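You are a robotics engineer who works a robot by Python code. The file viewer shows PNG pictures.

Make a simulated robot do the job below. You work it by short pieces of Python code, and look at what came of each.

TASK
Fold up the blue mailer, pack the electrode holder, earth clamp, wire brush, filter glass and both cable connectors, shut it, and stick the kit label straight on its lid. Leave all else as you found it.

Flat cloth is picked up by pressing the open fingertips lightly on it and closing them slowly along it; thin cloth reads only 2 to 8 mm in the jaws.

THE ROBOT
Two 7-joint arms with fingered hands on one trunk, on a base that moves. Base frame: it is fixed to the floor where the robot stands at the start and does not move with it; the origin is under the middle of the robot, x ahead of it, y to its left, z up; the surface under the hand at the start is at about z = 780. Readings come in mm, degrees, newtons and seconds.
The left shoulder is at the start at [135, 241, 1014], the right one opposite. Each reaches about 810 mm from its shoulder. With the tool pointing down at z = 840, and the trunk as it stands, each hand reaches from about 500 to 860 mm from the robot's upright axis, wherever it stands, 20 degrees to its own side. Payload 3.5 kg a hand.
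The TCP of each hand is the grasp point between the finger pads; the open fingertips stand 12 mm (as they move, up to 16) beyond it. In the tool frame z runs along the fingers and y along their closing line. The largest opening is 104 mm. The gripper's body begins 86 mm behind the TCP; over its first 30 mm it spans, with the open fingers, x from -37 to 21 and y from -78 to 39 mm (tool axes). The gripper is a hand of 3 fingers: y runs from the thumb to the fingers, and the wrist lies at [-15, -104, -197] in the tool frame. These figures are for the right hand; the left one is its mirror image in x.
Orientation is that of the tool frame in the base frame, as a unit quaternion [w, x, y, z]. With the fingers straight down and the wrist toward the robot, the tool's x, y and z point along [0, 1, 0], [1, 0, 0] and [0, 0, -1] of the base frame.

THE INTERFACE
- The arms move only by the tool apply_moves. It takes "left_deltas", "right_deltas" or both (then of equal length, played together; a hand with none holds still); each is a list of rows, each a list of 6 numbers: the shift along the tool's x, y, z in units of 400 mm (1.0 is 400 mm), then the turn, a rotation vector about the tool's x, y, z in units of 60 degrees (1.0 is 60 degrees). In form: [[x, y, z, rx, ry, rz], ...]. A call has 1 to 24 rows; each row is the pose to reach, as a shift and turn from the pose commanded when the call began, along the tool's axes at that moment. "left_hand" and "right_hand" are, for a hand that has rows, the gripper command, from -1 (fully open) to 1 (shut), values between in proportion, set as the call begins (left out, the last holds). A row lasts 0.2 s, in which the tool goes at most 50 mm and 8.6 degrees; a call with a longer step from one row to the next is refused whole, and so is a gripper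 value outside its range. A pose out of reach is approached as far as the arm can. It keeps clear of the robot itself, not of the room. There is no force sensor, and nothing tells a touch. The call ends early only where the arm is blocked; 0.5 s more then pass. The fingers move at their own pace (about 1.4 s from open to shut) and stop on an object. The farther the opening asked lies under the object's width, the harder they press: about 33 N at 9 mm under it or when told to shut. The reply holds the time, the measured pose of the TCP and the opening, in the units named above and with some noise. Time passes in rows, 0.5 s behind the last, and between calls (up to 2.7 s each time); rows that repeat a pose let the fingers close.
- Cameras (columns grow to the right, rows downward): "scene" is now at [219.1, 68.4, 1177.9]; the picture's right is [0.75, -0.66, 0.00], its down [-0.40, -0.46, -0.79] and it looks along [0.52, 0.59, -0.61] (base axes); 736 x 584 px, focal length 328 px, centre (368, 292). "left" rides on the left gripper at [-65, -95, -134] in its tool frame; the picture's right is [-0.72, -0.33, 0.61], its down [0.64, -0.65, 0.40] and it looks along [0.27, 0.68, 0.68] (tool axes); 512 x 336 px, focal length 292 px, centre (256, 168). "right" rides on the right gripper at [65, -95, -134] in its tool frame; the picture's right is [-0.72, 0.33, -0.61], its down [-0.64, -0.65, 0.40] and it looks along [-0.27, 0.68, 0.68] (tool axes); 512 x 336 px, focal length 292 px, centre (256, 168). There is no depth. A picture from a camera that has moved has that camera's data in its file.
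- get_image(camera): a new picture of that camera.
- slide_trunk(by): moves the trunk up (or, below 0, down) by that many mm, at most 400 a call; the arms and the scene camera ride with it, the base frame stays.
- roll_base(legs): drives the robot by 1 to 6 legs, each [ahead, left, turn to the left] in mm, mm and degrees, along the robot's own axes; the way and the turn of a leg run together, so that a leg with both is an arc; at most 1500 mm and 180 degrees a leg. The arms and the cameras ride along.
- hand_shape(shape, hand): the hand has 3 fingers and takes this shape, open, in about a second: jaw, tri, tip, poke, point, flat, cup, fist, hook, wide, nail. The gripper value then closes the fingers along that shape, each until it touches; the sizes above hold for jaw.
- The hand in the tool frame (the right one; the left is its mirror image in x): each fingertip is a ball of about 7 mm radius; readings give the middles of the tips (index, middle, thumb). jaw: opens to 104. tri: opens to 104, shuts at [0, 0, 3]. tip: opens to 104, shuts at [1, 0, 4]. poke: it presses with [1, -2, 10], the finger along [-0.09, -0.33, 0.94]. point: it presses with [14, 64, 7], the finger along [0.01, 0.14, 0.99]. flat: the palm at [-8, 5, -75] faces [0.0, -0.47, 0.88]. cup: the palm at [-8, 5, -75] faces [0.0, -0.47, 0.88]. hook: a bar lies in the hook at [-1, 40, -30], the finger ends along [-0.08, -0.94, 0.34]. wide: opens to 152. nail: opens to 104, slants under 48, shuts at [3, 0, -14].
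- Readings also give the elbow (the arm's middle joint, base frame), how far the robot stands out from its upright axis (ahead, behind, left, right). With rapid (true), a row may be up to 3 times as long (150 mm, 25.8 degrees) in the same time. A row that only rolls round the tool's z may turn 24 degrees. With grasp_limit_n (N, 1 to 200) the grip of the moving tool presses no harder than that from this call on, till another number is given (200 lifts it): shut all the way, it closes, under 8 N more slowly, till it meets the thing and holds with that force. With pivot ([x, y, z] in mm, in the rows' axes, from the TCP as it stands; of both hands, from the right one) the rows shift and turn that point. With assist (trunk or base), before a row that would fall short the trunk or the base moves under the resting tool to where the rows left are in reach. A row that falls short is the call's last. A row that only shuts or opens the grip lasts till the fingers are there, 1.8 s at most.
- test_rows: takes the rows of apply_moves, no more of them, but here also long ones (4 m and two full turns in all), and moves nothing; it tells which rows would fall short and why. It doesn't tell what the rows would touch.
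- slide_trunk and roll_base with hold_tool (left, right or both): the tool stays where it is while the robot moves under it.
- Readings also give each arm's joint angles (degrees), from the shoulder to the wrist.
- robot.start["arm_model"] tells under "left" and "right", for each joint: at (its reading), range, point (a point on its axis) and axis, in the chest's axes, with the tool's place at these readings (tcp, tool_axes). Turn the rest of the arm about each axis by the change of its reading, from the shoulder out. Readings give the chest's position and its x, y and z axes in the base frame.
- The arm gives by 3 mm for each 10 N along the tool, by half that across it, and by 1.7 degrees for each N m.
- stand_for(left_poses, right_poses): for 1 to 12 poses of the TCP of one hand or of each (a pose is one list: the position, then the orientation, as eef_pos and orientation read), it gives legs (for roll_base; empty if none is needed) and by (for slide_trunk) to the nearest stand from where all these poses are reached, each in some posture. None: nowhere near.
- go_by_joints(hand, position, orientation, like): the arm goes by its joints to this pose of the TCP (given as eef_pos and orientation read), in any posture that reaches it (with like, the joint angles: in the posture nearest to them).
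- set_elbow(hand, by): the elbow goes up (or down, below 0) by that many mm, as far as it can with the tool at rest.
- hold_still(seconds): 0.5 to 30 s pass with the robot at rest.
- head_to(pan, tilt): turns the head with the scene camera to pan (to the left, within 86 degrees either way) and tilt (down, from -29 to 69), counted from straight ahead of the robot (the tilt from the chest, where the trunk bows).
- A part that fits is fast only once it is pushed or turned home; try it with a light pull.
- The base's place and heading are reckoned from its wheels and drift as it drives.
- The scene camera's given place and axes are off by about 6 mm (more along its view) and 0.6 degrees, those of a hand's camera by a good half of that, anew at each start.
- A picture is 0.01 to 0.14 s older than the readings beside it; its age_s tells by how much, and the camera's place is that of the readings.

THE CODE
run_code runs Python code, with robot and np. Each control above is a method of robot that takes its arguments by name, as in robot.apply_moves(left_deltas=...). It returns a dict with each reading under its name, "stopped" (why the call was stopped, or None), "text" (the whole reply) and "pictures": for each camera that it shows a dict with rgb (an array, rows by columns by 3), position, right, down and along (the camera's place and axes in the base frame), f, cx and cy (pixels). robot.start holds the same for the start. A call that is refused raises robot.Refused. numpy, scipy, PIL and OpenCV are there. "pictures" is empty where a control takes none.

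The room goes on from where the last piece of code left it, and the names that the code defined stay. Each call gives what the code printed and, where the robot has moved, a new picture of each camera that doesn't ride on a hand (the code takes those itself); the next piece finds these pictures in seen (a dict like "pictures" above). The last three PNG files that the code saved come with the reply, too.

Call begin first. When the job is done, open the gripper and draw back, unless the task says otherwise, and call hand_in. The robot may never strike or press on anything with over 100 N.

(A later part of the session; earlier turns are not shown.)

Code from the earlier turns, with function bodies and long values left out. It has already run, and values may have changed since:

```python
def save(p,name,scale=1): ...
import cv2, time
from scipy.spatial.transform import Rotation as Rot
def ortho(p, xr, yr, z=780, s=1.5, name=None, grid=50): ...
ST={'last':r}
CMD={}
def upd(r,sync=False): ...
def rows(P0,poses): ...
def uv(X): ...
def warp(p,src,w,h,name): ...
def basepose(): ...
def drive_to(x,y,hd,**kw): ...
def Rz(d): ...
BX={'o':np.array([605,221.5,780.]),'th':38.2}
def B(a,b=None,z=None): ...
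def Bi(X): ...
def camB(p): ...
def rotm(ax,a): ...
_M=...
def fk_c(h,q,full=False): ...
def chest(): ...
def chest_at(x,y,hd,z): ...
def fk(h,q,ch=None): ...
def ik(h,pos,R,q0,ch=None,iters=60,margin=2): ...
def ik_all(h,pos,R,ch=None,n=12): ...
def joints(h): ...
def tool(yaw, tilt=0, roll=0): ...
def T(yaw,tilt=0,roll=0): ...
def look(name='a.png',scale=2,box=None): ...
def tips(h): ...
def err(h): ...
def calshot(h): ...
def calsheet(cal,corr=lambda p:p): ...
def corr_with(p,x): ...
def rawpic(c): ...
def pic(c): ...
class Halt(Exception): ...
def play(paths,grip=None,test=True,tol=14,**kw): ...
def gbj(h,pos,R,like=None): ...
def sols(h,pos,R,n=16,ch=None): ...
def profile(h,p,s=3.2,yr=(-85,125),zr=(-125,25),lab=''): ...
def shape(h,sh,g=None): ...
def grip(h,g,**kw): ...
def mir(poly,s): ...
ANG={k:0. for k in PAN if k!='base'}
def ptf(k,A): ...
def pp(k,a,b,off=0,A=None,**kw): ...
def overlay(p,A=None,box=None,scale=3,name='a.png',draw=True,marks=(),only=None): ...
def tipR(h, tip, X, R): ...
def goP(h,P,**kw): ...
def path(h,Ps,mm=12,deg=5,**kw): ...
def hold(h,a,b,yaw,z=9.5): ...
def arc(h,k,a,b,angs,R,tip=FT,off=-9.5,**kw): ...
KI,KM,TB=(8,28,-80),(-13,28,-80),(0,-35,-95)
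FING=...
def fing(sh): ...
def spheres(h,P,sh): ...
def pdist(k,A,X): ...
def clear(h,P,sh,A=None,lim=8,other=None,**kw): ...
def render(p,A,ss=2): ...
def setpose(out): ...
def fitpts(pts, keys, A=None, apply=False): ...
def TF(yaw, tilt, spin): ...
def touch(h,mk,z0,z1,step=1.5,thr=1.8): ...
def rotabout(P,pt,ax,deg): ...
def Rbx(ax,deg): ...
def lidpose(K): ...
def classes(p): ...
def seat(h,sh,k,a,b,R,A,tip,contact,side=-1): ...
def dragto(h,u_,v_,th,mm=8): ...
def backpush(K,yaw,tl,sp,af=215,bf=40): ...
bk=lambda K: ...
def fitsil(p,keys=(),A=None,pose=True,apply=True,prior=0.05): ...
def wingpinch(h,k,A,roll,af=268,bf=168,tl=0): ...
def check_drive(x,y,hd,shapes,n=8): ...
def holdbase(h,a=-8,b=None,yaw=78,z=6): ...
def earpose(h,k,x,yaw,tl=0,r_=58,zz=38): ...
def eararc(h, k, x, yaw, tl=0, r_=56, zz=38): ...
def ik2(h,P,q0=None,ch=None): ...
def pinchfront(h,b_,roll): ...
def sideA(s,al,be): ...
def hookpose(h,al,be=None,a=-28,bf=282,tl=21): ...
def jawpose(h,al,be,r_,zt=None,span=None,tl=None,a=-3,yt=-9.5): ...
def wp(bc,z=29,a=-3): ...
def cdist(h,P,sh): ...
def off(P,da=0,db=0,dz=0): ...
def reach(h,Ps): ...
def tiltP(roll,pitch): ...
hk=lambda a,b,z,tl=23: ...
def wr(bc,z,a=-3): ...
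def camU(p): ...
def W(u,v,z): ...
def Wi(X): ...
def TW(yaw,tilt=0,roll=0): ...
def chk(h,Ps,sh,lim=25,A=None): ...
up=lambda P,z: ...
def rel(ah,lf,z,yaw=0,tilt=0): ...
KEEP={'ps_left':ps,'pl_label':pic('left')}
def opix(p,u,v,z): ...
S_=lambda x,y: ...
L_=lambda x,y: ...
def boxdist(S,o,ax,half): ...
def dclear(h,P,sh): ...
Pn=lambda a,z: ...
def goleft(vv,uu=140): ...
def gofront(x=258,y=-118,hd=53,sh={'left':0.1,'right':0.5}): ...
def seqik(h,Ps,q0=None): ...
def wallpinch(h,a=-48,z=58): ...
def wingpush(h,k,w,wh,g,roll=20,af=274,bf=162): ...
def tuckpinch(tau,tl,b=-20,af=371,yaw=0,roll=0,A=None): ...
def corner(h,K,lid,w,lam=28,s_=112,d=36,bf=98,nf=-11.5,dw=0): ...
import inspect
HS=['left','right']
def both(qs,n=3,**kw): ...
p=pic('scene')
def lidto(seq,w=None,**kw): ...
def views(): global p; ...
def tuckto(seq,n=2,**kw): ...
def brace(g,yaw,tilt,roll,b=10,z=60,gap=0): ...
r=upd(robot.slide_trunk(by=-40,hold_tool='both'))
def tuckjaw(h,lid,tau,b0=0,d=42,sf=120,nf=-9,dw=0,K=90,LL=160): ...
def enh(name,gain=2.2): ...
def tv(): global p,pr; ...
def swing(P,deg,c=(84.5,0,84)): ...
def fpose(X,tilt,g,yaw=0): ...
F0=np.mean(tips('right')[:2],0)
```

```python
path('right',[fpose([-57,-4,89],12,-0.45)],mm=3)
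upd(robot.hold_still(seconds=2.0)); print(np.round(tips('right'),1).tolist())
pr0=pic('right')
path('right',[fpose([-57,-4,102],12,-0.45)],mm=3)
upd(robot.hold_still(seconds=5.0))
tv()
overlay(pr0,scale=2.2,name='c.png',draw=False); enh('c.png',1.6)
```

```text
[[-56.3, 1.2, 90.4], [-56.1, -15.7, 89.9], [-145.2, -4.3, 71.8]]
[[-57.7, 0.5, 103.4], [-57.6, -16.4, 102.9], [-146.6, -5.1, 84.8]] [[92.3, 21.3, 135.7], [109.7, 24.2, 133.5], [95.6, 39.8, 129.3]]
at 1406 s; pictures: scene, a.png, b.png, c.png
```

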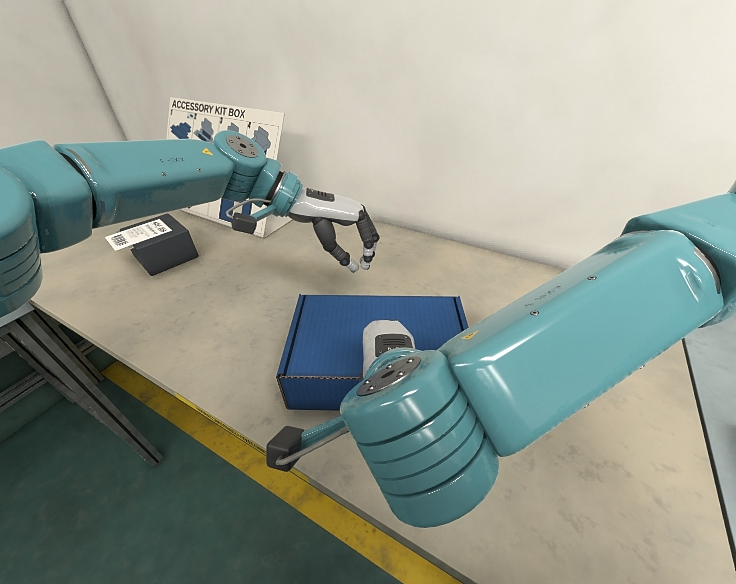

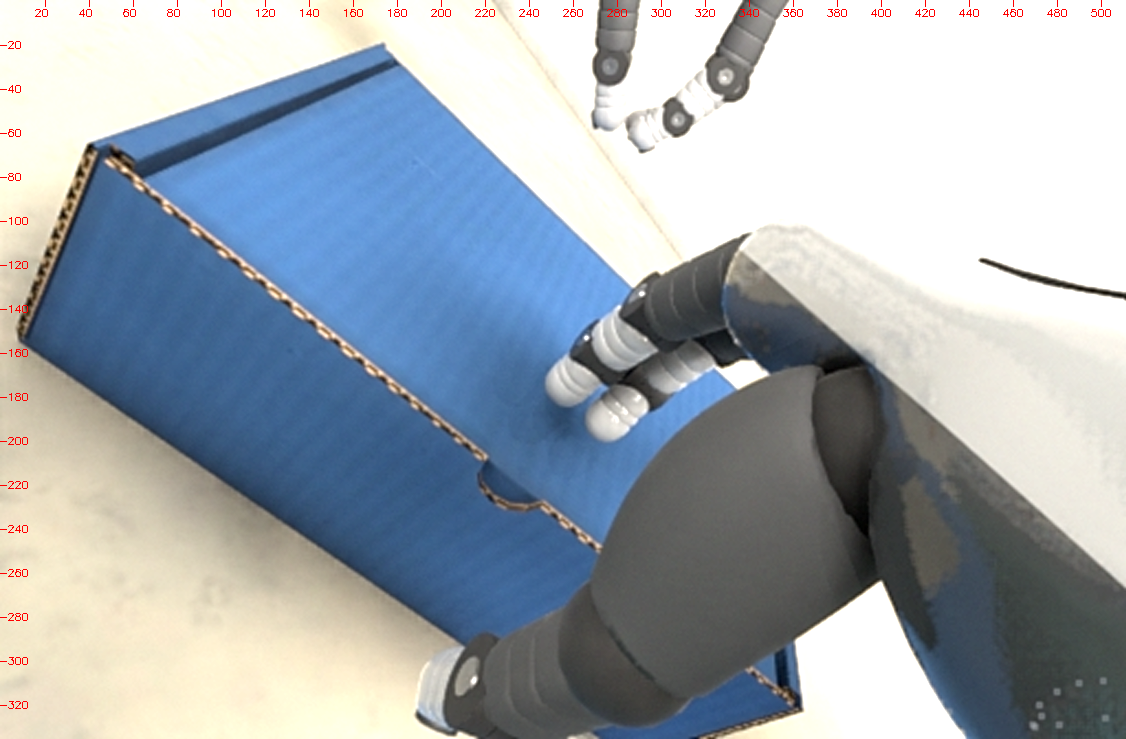

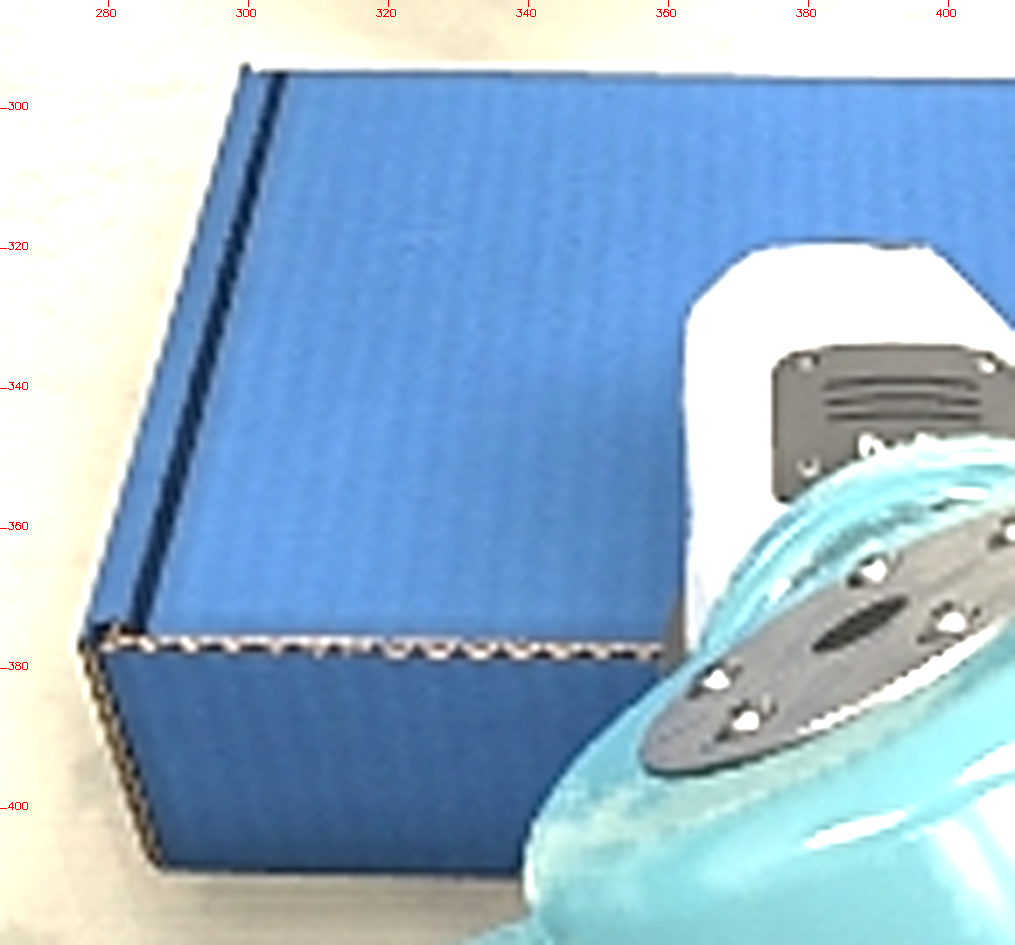

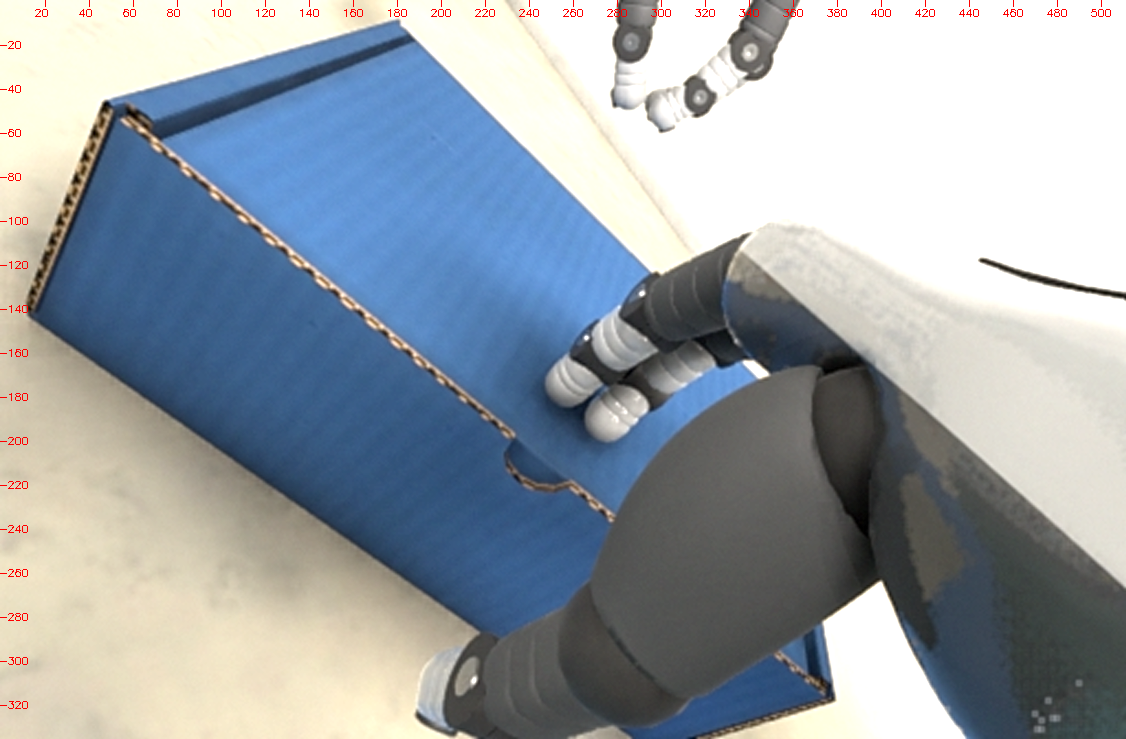

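```python
ANG.update(lid=90.5,tuck=90,wL=90,wR=90)
path('right',[off(CMD['right'],0,0,70),(B(10,-280,260),T(30))],mm=35,deg=8,grip={'right':0})
path('left',[off(CMD['left'],-20,60,70),(B(-40,250,240),T(-45))],mm=35,deg=8,grip={'left':0.4})
p=pic('scene'); o=fitsil(p); overlay(p,scale=2,name='a.png',only=['lid','F','SL','SR'])
KEEP['closed']=p
save(KEEP['pl_label'],'b.png',2.5); save(KEEP['pr_label'],'c.png',2.5)
print(KEEP.keys(),BX,Wi(BX['o']))
```

```text
{'da': 0.5, 'db': -1.3, 'th': -0.1} 143
dict_keys(['ps_left', 'pl_label', 'pr_label', 'closed']) {'o': array([601.7, 320.4, 780. ]), 'th': 51.90000000000001} [679.7  51.6   0. ]
at 1412 s; pictures: scene, a.png, b.png, c.png
```

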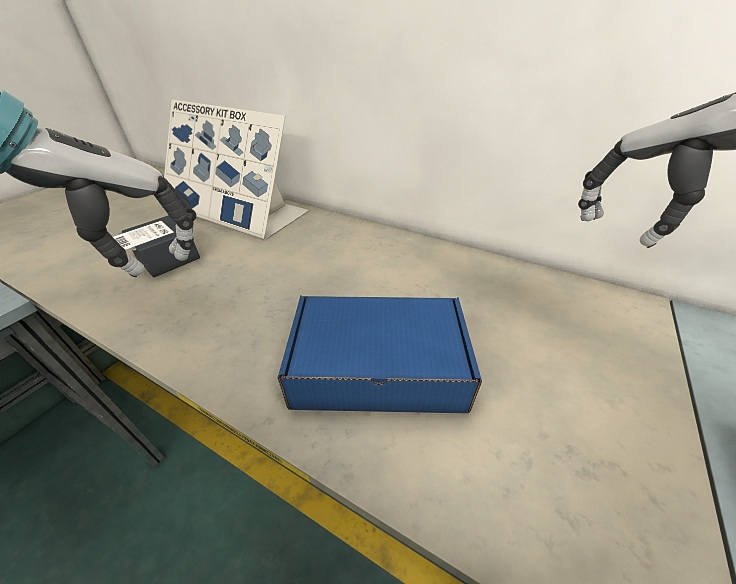

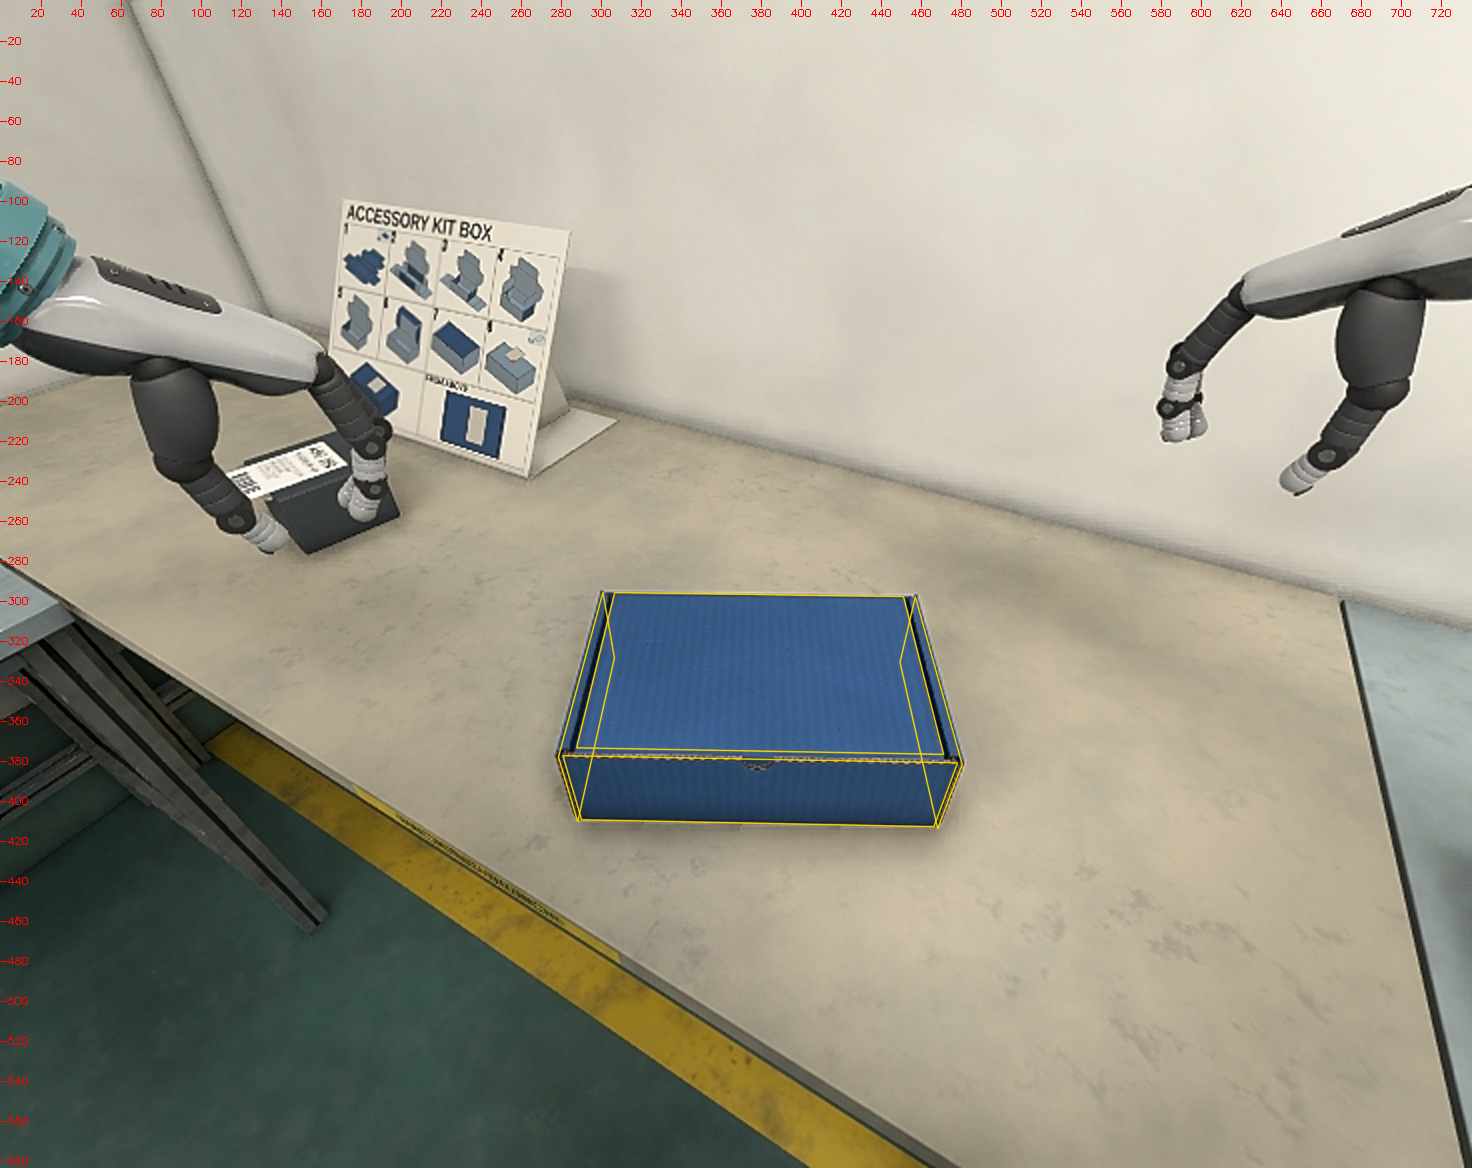

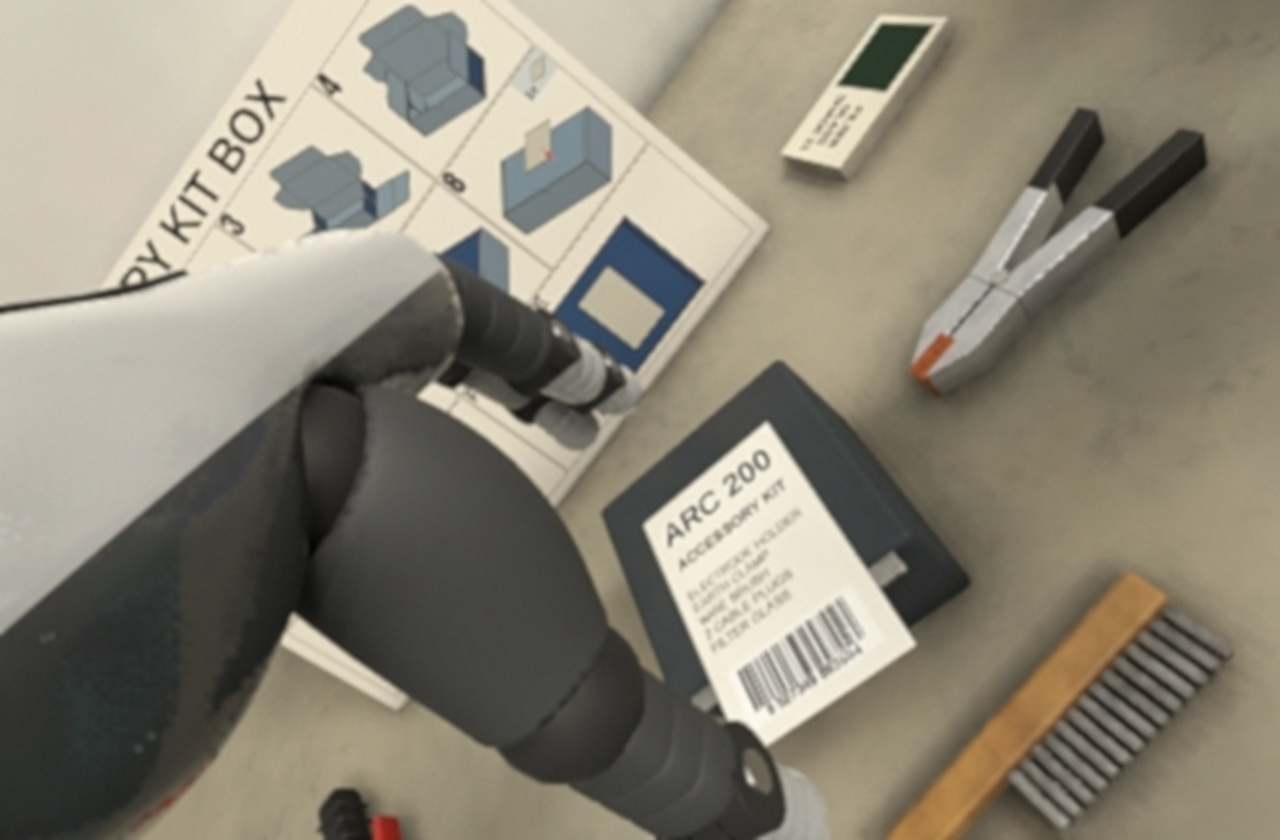

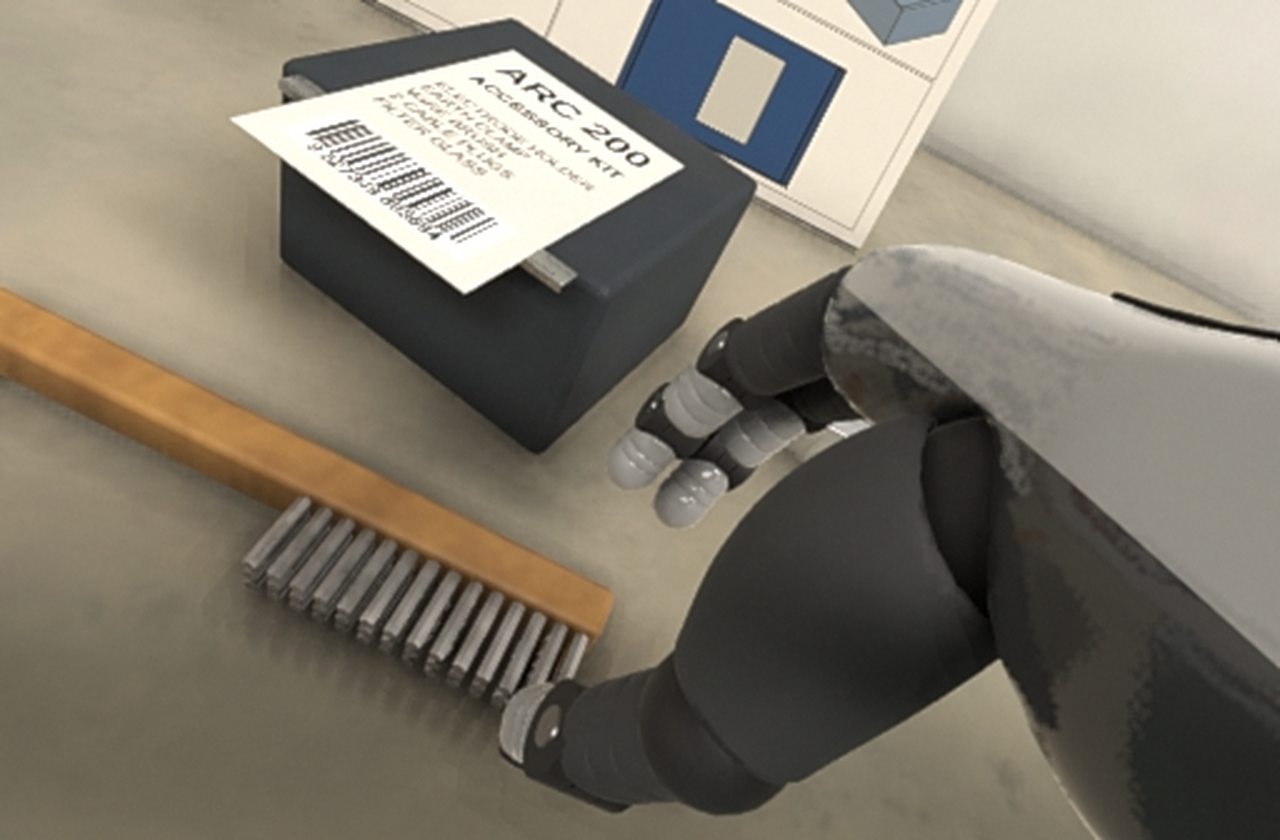

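```python
save(KEEP['ps_left'],'a.png',2)
print(_M['left']['rng'])
```

```text
[[ -66.  170.]
 [ -23.  147.]
 [-147.  147.]
 [   2.  144.]
 [-164.  164.]
 [-115.  115.]
 [-172.  172.]]
at 1412 s; pictures: a.png
```

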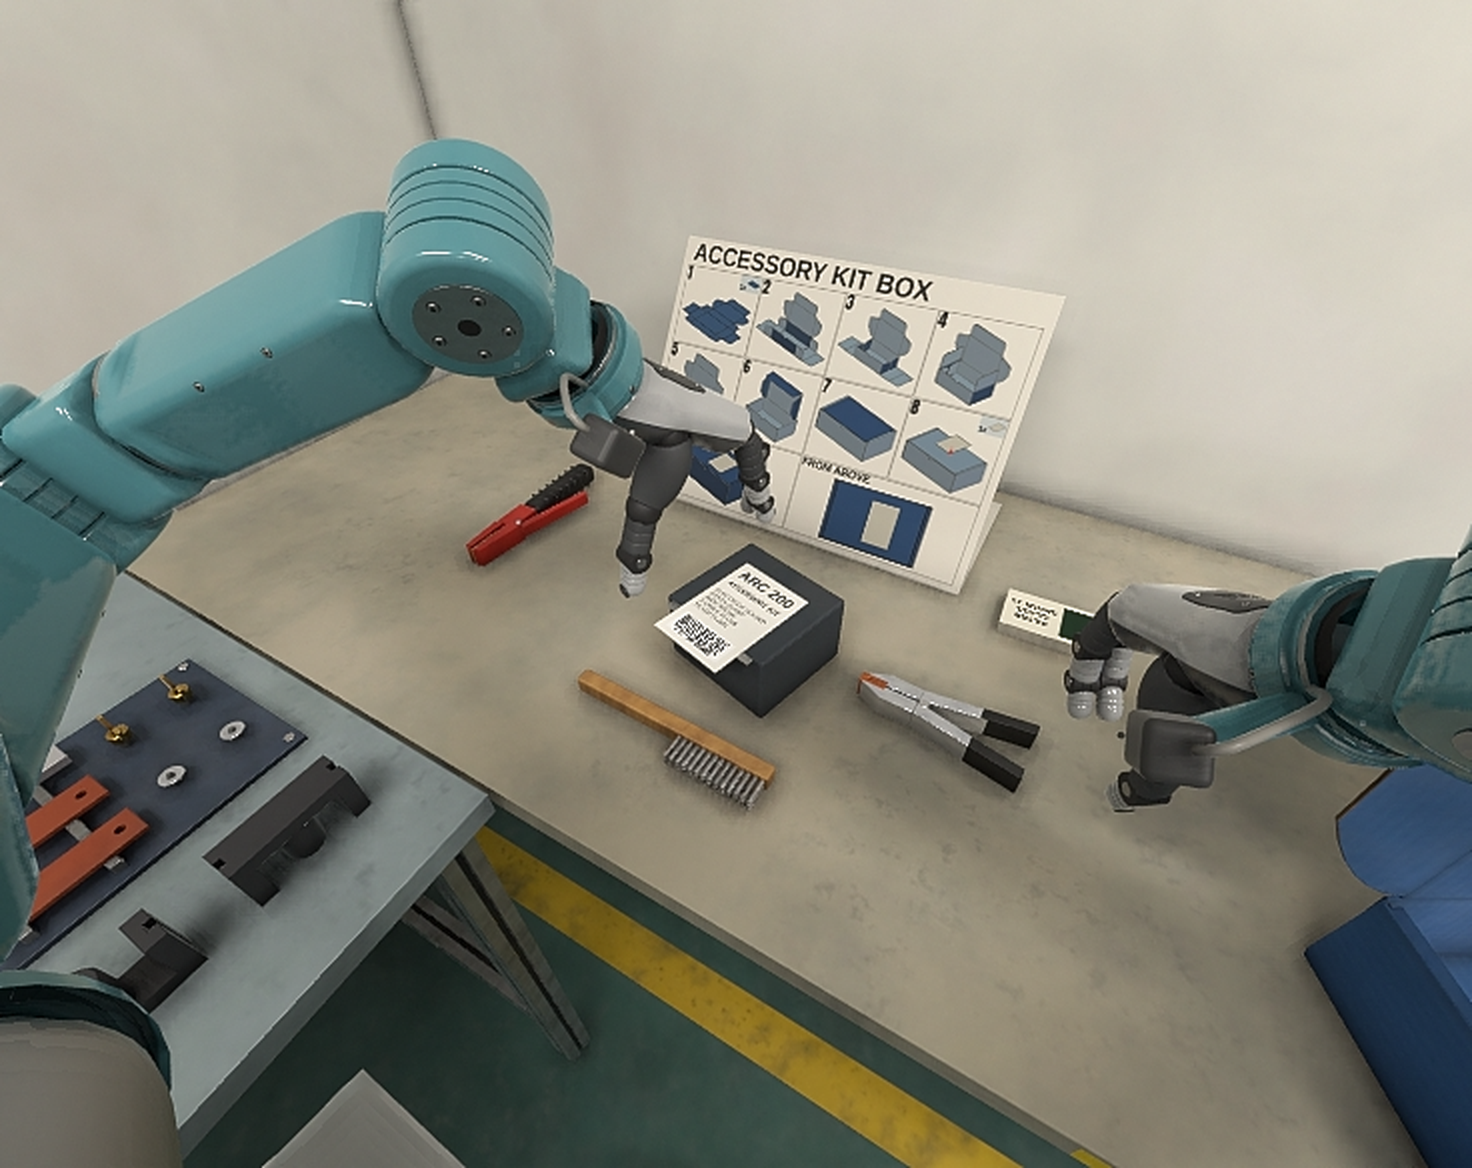

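```python
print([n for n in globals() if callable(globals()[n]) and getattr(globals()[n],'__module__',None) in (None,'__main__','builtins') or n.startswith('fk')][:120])
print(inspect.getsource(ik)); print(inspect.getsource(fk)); print(_M['left'].keys()); print(FING['shut'],FING['half'],KI,KM,TB)
q=camU(KEEP['ps_left'])
ortho(q,(100,950),(450,1100),z=780,s=1.3,name='a.png')
```

```text
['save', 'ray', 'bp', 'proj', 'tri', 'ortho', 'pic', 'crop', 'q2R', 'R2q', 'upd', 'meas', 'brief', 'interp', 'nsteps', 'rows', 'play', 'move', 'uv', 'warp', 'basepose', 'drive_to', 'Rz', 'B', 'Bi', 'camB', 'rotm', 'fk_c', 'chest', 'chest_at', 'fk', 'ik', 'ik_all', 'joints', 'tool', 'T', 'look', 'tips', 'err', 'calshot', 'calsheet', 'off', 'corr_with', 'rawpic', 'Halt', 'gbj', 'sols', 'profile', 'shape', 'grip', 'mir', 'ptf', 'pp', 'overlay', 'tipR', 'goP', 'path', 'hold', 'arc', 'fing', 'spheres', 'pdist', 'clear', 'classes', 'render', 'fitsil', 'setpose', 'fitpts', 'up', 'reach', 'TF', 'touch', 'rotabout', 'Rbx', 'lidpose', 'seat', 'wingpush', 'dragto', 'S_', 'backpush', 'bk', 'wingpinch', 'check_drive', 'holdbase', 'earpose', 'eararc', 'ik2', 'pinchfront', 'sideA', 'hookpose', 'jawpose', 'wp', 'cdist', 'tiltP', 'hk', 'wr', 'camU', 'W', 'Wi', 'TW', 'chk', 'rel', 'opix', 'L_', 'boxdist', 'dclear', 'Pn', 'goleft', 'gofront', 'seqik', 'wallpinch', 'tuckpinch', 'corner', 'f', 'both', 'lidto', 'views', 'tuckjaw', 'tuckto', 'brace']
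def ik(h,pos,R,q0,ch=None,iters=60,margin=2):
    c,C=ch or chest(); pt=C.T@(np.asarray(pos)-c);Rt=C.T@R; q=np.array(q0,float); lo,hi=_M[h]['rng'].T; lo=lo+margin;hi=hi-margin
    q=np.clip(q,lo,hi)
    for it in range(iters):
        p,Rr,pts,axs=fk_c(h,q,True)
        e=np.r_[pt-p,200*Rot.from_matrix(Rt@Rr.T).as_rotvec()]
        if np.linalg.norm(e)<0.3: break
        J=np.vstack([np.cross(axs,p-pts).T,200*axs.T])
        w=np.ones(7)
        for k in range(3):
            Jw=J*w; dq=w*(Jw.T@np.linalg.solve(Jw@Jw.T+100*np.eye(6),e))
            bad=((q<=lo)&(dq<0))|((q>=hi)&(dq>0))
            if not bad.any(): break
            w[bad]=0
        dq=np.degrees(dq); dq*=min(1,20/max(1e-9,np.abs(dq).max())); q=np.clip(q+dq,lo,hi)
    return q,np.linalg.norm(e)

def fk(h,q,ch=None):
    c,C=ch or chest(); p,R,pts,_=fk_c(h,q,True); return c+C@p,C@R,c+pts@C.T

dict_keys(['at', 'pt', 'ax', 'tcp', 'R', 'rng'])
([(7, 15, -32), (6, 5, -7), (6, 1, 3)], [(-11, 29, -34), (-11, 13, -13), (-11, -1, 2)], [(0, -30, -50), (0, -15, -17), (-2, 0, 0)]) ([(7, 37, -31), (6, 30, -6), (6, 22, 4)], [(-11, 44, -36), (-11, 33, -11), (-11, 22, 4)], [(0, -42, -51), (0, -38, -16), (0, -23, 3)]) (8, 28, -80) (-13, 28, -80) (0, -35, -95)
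at 1412 s; pictures: a.png
```

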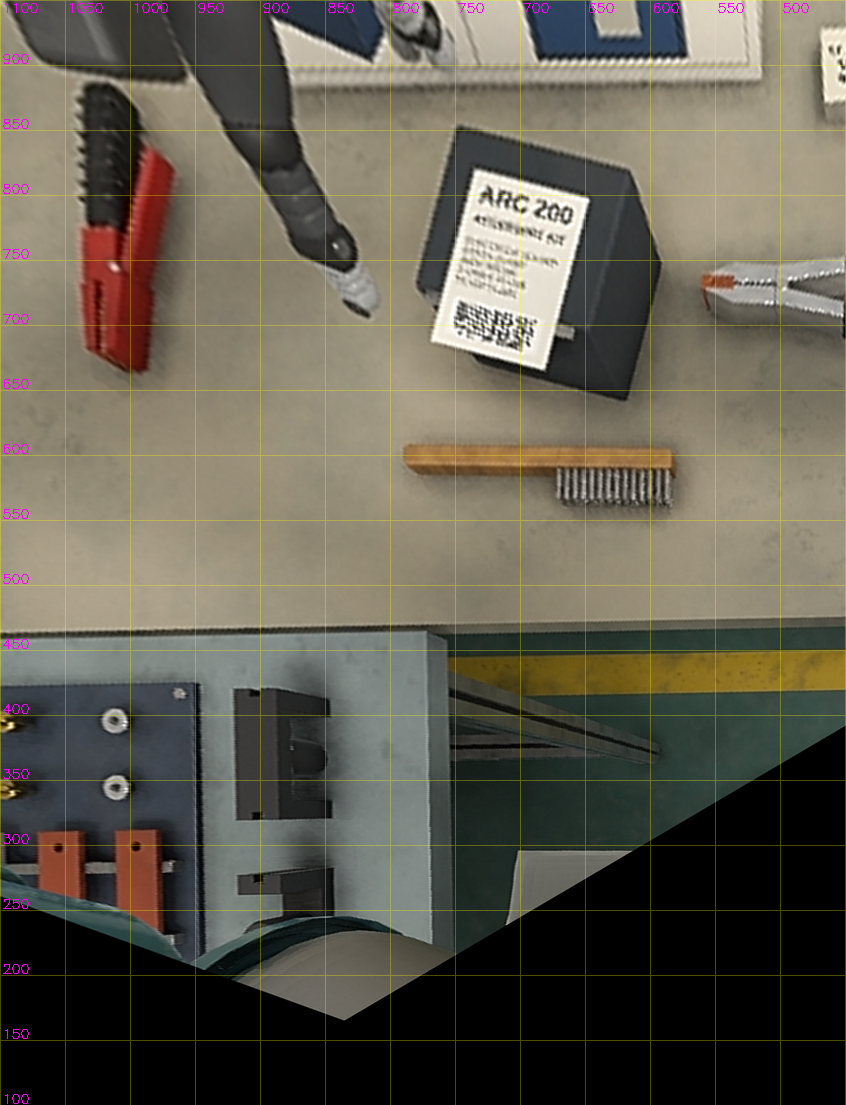

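```python
def Ry(d): return Rot.from_euler('y',d,degrees=True).as_matrix()
def pickR(tilt,phi=0,flip=False,yaw=-14.5):
    R=TW(yaw,tilt)@Ry(phi)
    return R@Rz(180) if flip else R
Xp=W(628,677.5,85)
def study(h,P,ch,n=10):
    out=[]
    for m,q in ik_all(h,P[0],P[1],ch,n)[:3]:
        _,_,pts=fk(h,q,ch); out.append((round(m),q.round().astype(int).tolist(),Wi(pts[3]).round().astype(int).tolist(),Wi(pts[5]).round().astype(int).tolist()))
    return out
for (u,v,hd,cz) in [(0,400,23.7,1050),(0,400,23.7,1150),(30,380,35,1100),(60,300,45,1100),(100,250,55,1100),(-50,420,23.7,1100)]:
    X=W(u,v,0); ch=chest_at(X[0],X[1],hd,cz)
    for tilt,phi,fl in [(60,0,False),(60,-20,False),(60,20,False),(75,0,True)]:
        s=study('left',(Xp,pickR(tilt,phi,fl)),ch)
        print((u,v,hd,cz),(tilt,phi,fl),s[:2])
print([ (phi,Wi(Xp+pickR(60,phi)@[15,-104,-197]).round()) for phi in (-20,0,20)])
```

```text
(0, 400, 23.7, 1050) (60, 0, False) [(28, [19, 44, -10, 116, -13, -13, 57], [159, 847, 46], [416, 748, 93]), (28, [19, 45, -10, 116, -14, -13, 58], [159, 848, 47], [416, 748, 93])]
(0, 400, 23.7, 1050) (60, -20, False) [(41, [27, 58, -21, 103, 13, 12, 55], [179, 890, 102], [447, 809, 85]), (41, [32, 62, -29, 103, 37, 15, 34], [185, 901, 123], [447, 809, 85])]
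(0, 400, 23.7, 1050) (60, 20, False) [(23, [20, 31, -13, 121, -34, -32, 50], [162, 790, 4], [404, 680, 90]), (23, [18, 22, -6, 121, -23, -27, 32], [155, 751, -16], [404, 680, 90])]
(0, 400, 23.7, 1050) (75, 0, True) [(16, [-30, 131, 27, 117, -119, 30, 67], [290, 860, 388], [466, 704, 237]), (14, [51, 44, -21, 117, 46, -89, -158], [270, 843, 94], [466, 704, 237])]
(0, 400, 23.7, 1150) (60, 0, False) [(51, [16, 29, -9, 93, -22, 6, 51], [138, 781, 103], [416, 748, 93]), (51, [22, 43, -29, 93, 76, 16, -32], [156, 837, 147], [416, 748, 93])]
(0, 400, 23.7, 1150) (60, -20, False) [(66, [32, 48, -37, 78, 17, 28, 44], [185, 853, 174], [447, 809, 85]), (66, [40, 53, -52, 78, 38, 32, 31], [198, 867, 199], [447, 809, 85])]
(0, 400, 23.7, 1150) (60, 20, False) [(46, [28, 43, -44, 98, -69, -42, 102], [176, 831, 149], [404, 680, 90]), (44, [51, 52, -78, 98, 120, 59, -68], [226, 859, 209], [404, 680, 90])]
(0, 400, 23.7, 1150) (75, 0, True) [(41, [91, 57, -102, 103, 50, -43, -129], [269, 880, 330], [466, 704, 237]), (33, [74, 58, -79, 103, 49, -50, -139], [254, 880, 286], [466, 704, 237])]
(30, 380, 35, 1100) (60, 0, False) [(43, [29, 34, -26, 101, -8, -2, 45], [144, 809, 73], [416, 748, 93]), (43, [28, 33, -25, 101, 9, -2, 27], [143, 807, 71], [416, 748, 93])]
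(30, 380, 35, 1100) (60, -20, False) [(58, [69, 53, -84, 86, 59, 32, 20], [206, 890, 202], [447, 809, 85]), (46, [31, 23, -8, 86, 113, -36, -73], [171, 769, 57], [447, 809, 85])]
(30, 380, 35, 1100) (60, 20, False) [(37, [45, 43, -59, 107, -56, -44, 92], [181, 847, 120], [404, 680, 90]), (35, [20, 12, -14, 107, -22, -13, 24], [133, 704, 24], [404, 680, 90])]
(30, 380, 35, 1100) (75, 0, True) [(33, [65, 43, -53, 106, -131, 70, 26], [240, 859, 180], [466, 704, 237]), (31, [61, 40, -48, 106, -133, 73, 24], [238, 850, 165], [466, 704, 237])]
(60, 300, 45, 1100) (60, 0, False) [(54, [38, 33, -31, 90, -42, 10, 83], [136, 750, 87], [416, 748, 93]), (54, [40, 35, -35, 90, -24, 9, 67], [136, 761, 97], [416, 748, 93])]
(60, 300, 45, 1100) (60, -20, False) [(59, [51, 36, -41, 71, -21, 36, 80], [172, 774, 124], [447, 809, 85]), (56, [49, 33, -35, 71, -30, 37, 86], [172, 764, 114], [447, 809, 85])]
(60, 300, 45, 1100) (60, 20, False) [(45, [36, 32, -38, 99, -57, -18, 83], [131, 741, 78], [404, 680, 90]), (45, [61, 45, -75, 99, 119, 39, -70], [164, 805, 160], [404, 680, 90])]
(60, 300, 45, 1100) (75, 0, True) [(18, [101, 44, -100, 97, 70, -42, -154], [220, 824, 297], [466, 704, 237]), (8, [48, 8, -10, 97, 29, -93, 164], [234, 668, 84], [466, 704, 237])]
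(100, 250, 55, 1100) (60, 0, False) [(60, [75, 41, -87, 81, 63, 27, 7], [157, 772, 196], [416, 748, 93]), (49, [44, 26, -31, 81, -51, 22, 89], [142, 693, 87], [416, 748, 93])]
(100, 250, 55, 1100) (60, -20, False) [(55, [69, 32, -70, 57, 4, 45, 69], [188, 745, 169], [447, 809, 85]), (55, [68, 32, -68, 57, 2, 45, 70], [187, 743, 167], [447, 809, 85])]
(100, 250, 55, 1100) (60, 20, False) [(47, [38, 24, -34, 93, -34, -3, 56], [126, 672, 67], [404, 680, 90]), (47, [38, 24, -34, 93, -32, -3, 54], [126, 672, 67], [404, 680, 90])]
(100, 250, 55, 1100) (75, 0, True) [(21, [51, -1, -7, 89, 26, -94, 151], [245, 610, 93], [466, 704, 237]), (11, [54, 9, -19, 89, 37, -89, 161], [225, 654, 103], [466, 704, 237])]
(-50, 420, 23.7, 1100) (60, 0, False) [(49, [28, 32, -16, 95, -3, -4, 37], [145, 812, 69], [416, 748, 93]), (49, [28, 33, -17, 95, -17, -4, 52], [145, 816, 71], [416, 748, 93])]
(-50, 420, 23.7, 1100) (60, -20, False) [(63, [44, 48, -41, 81, 20, 20, 46], [180, 873, 140], [447, 809, 85]), (63, [55, 54, -60, 81, 48, 26, 26], [194, 889, 174], [447, 809, 85])]
(-50, 420, 23.7, 1100) (60, 20, False) [(44, [46, 45, -55, 100, -54, -48, 94], [191, 857, 130], [404, 680, 90]), (44, [43, 43, -50, 100, -55, -45, 91], [183, 850, 117], [404, 680, 90])]
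(-50, 420, 23.7, 1100) (75, 0, True) [(28, [58, 41, -38, 99, -136, 74, 22], [237, 844, 158], [466, 704, 237]), (19, [64, 46, -49, 99, 48, -69, -153], [240, 862, 186], [466, 704, 237])]
[(-20, array([447., 808.,  85.])), (0, array([416., 748.,  93.])), (20, array([405., 680.,  90.]))]
at 1412 s; pictures: none, as the robot has not moved
```

```python
overlay(KEEP['pr_label'],box=(235,0,400,100),scale=8,name='a.png',draw=False)
overlay(KEEP['ps_left'],box=(335,190,515,300),scale=7,name='b.png',draw=False)
overlay(KEEP['pl_label'],box=(180,10,310,160),scale=7,name='c.png',draw=False)
```

```text
at 1412 s; pictures: a.png, b.png, c.png
```

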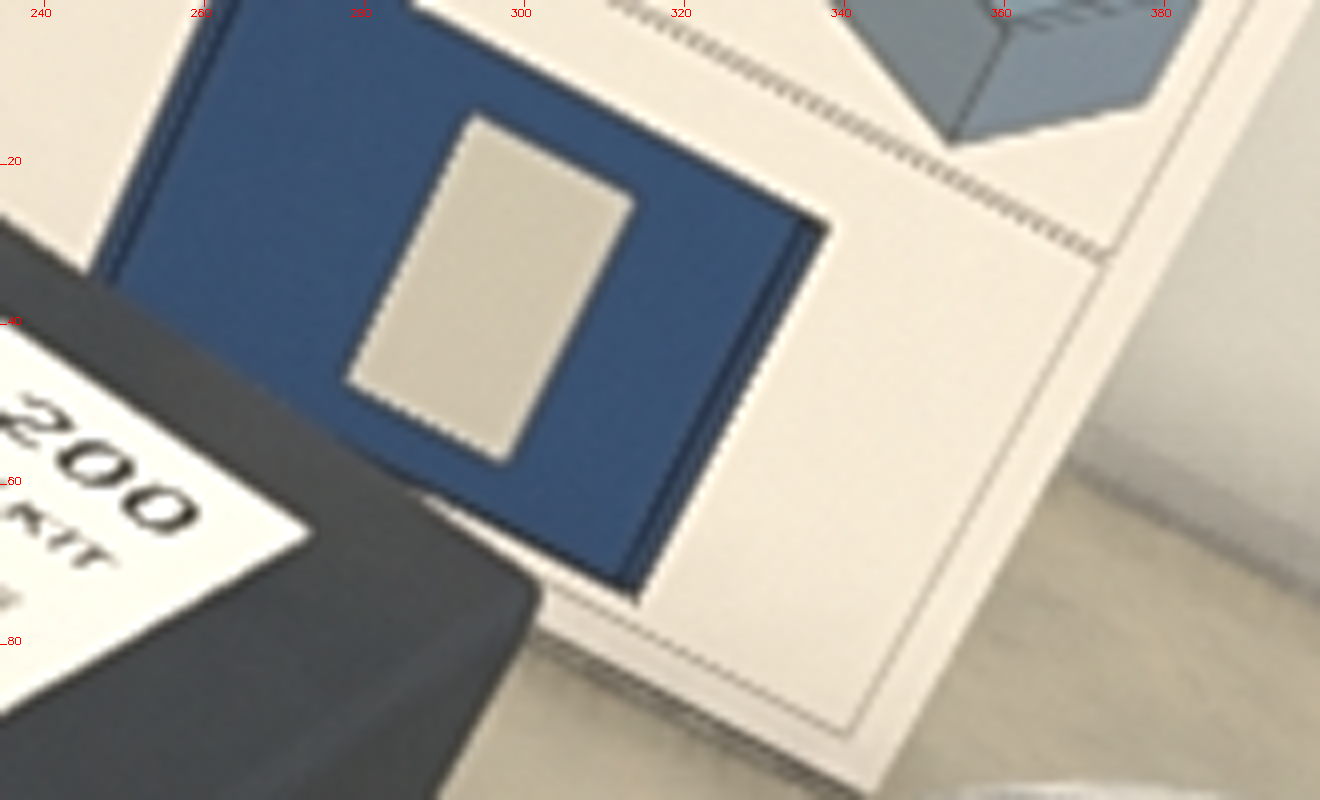

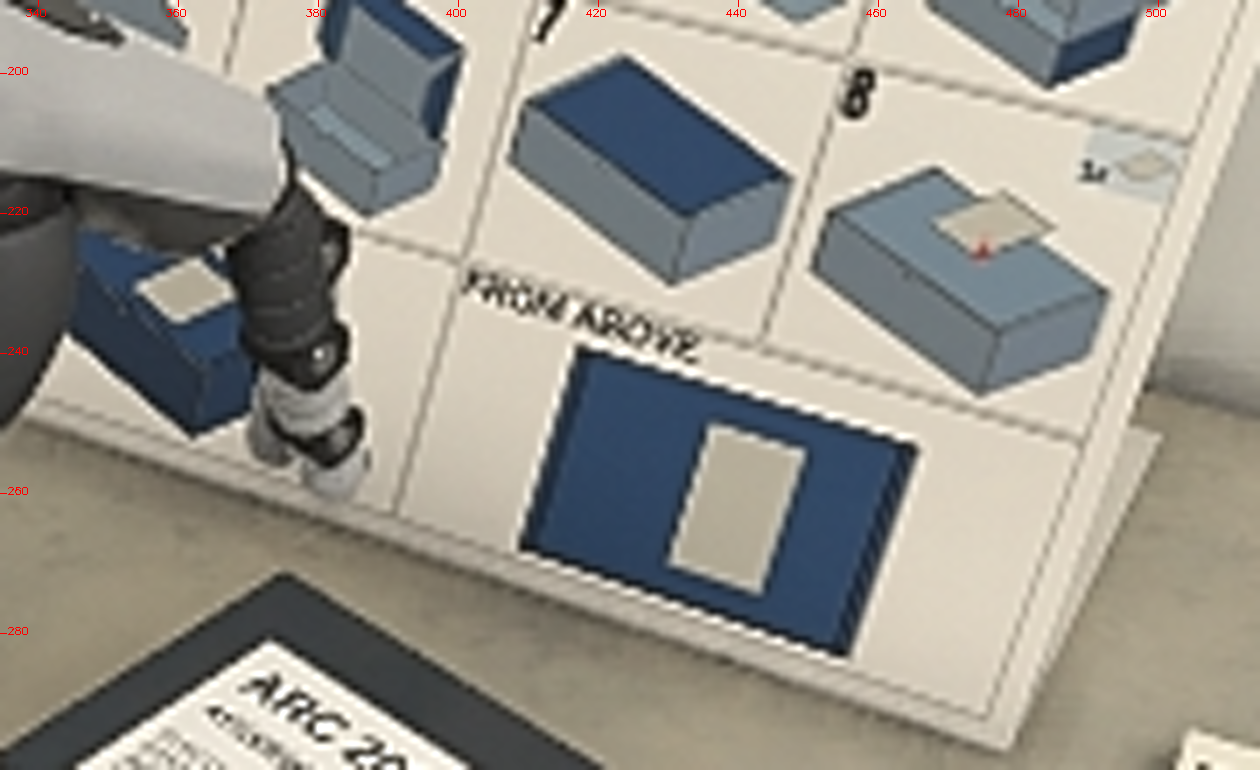

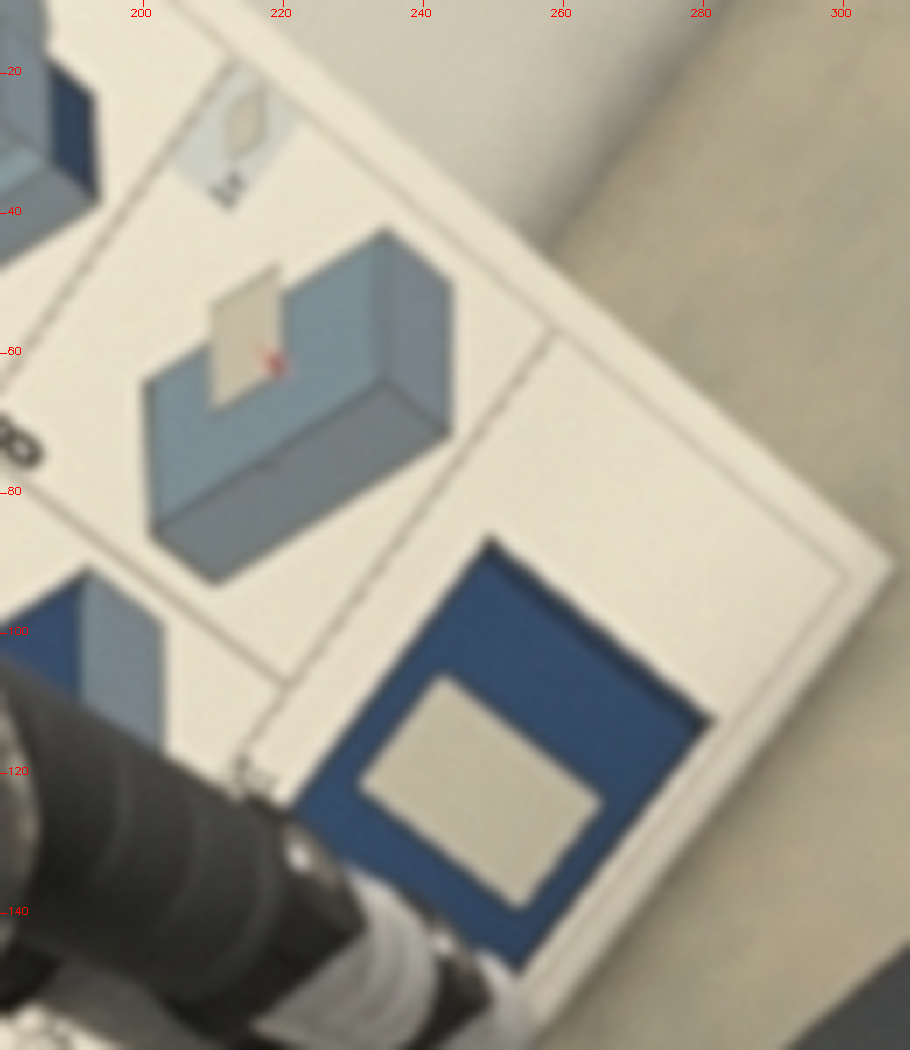

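```python
def hom(src,lab):
    dst=np.float32([[83,135],[83,-135],[-83,-135],[-83,135]])
    H=cv2.getPerspectiveTransform(np.float32(src),dst); L=cv2.perspectiveTransform(np.float32([lab]),H)[0]
    print(L.round(1).tolist(),'centre',L.mean(0).round(1))
hom([(577,347),(918,445),(850,660),(520,547)],[(708,422),(806,451),(762,596),(669,563)])
def X2(a,b,c,d):
    l1=np.cross([*a,1],[*b,1]);l2=np.cross([*c,1],[*d,1]);x=np.cross(l1,l2);return x[:2]/x[2]
TLc=X2((85,272),(200,0),(410,5),(833,227)); BLc=X2((85,272),(200,0),(425,497),(638,604))
hom([TLc,(833,227),(638,604),BLc],[(475,109),(638,199),(505,467),(343,381)])
```

```text
[[55.70000076293945, 17.799999237060547], [55.70000076293945, -59.400001525878906], [-58.5, -59.79999923706055], [-57.099998474121094, 15.5]] centre [ -1.  -21.5]
[[60.20000076293945, 17.100000381469727], [58.5, -58.29999923706055], [-57.599998474121094, -57.70000076293945], [-56.099998474121094, 19.299999237060547]] centre [  1.2 -19.9]
at 1412 s; pictures: none, as the robot has not moved
```

```python
path('left',[rel(520,200,240,-25)],mm=35,deg=8,grip={'left':0.4})
r=upd(robot.slide_trunk(by=90),True); print(r['stopped'],ST['last']['chest position'],[Wi(CMD[h][0]).round() for h in HS],Wi(np.array(ST['last']['left_elbow'])).round(),ST['last']['stands out'])
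X=W(80,-100,0); print(check_drive(X[0],X[1],52.9,{'left':0.4,'right':0})); drive_to(X[0],X[1],52.9)
X=W(80,150,0); print(check_drive(X[0],X[1],52.9,{'left':0.4,'right':0})); drive_to(X[0],X[1],52.9)
print(Wi(basepose()[0]).round(),[Wi(CMD[h][0]).round() for h in HS],Wi(np.array(ST['last']['left_elbow'])).round())
upd(robot.head_to(pan=35,tilt=48))
look('a.png',2)
```

```text
Traceback (most recent call last):
  File "code231", line 2, in <module>
    path('left',[rel(520,200,240,-25)],mm=35,deg=8,grip={'left':0.4})
    ~~~~^^^^^^^^^^^^^^^^^^^^^^^^^^^^^^^^^^^^^^^^^^^^^^^^^^^^^^^^^^^^^
  File "code21", line 7, in path
    return play({h:out},**kw)
  File "code16", line 10, in play
    raise Halt('REACH: '+t['text'][:700])
Halt: REACH: left hand would fall short: row 1, 2, 3 (row 1: joint 1, 3, 7 at its end (1 is at the shoulder); short by 5.0 mm and 3.0 degrees; another posture of the arm reaches the last pose; with assist the robot looks for a place from which the rows are in reach)
left fingertips at the last pose, as now bent (base frame): [[434.0, 425.0, 1017.0], [426.0, 440.0, 1017.0], [391.0, 409.0, 1018.0]]
at 1412 s; pictures: scene
```

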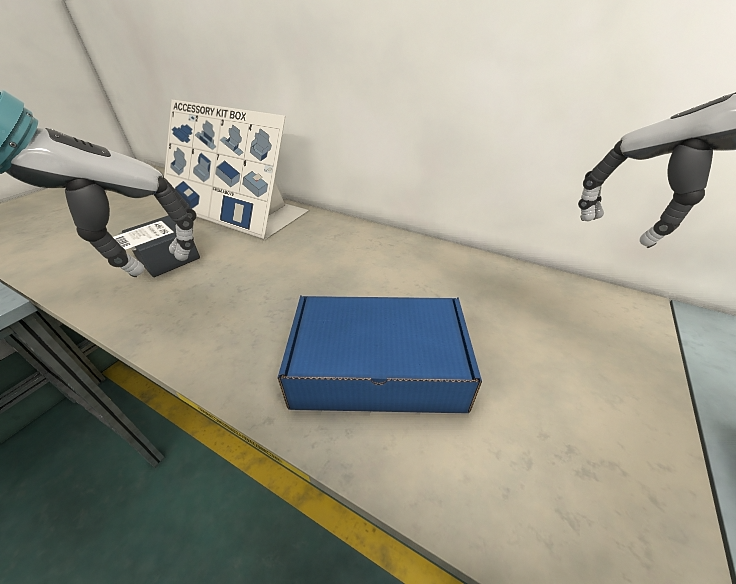

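```python
print(joints('left'),joints('right'))
r=upd(robot.slide_trunk(by=100),True); print(r['stopped'],ST['last']['chest position'],[Wi(CMD[h][0]).round() for h in HS],Wi(np.array(ST['last']['left_elbow'])).round())
X=W(80,-150,0); print(check_drive(X[0],X[1],52.9,{'left':0.4,'right':0})); drive_to(X[0],X[1],52.9)
PLf=(rel(620,110,300)[0],pickR(60))
for m,q in ik_all('left',*PLf,n=14)[:8]:
    print(round(m),q.round(),Wi(fk('left',q)[2][3]).round())
print(Wi(basepose()[0]).round(),[Wi(CMD[h][0]).round() for h in HS],Wi(PLf[0]))
```

```text
[ 159.    58.2 -131.   107.1  -58.1   53.6  171.6] [123.   62.1 -82.4  99.1  96.  -75.3  10.8]
None [291.8, -76.6, 1178.3] [array([529., 256., 340.]), array([ 821., -190.,  360.])] [155. 320. 488.]
set()
41 [ 43.  32. -25. 103.  75. -24. -25.] [ 98. 308. 192.]
41 [ 39.  22. -14. 103.  73. -35. -32.] [117. 269. 164.]
41 [ 43.  33. -26. 103.  75. -23. -24.] [ 96. 313. 197.]
41 [ 39.  24. -15. 103.  73. -33. -31.] [114. 276. 168.]
41 [ 52.  43. -42. 103.  73. -11. -12.] [ 84. 348. 238.]
32 [ 37.   9.  -2. 103.  68. -48. -39.] [147. 218. 146.]
28 [ 37.   5.   1. 103.  66. -52. -41.] [157. 202. 144.]
26 [  37.    3.    3.  103. -115.   54.  138.] [163. 193. 143.]
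[  76. -152. -780.] [array([415., 318., 341.]), array([ 711., -127.,  361.])] [564.9 245.2 300. ]
at 1415 s; pictures: scene
```

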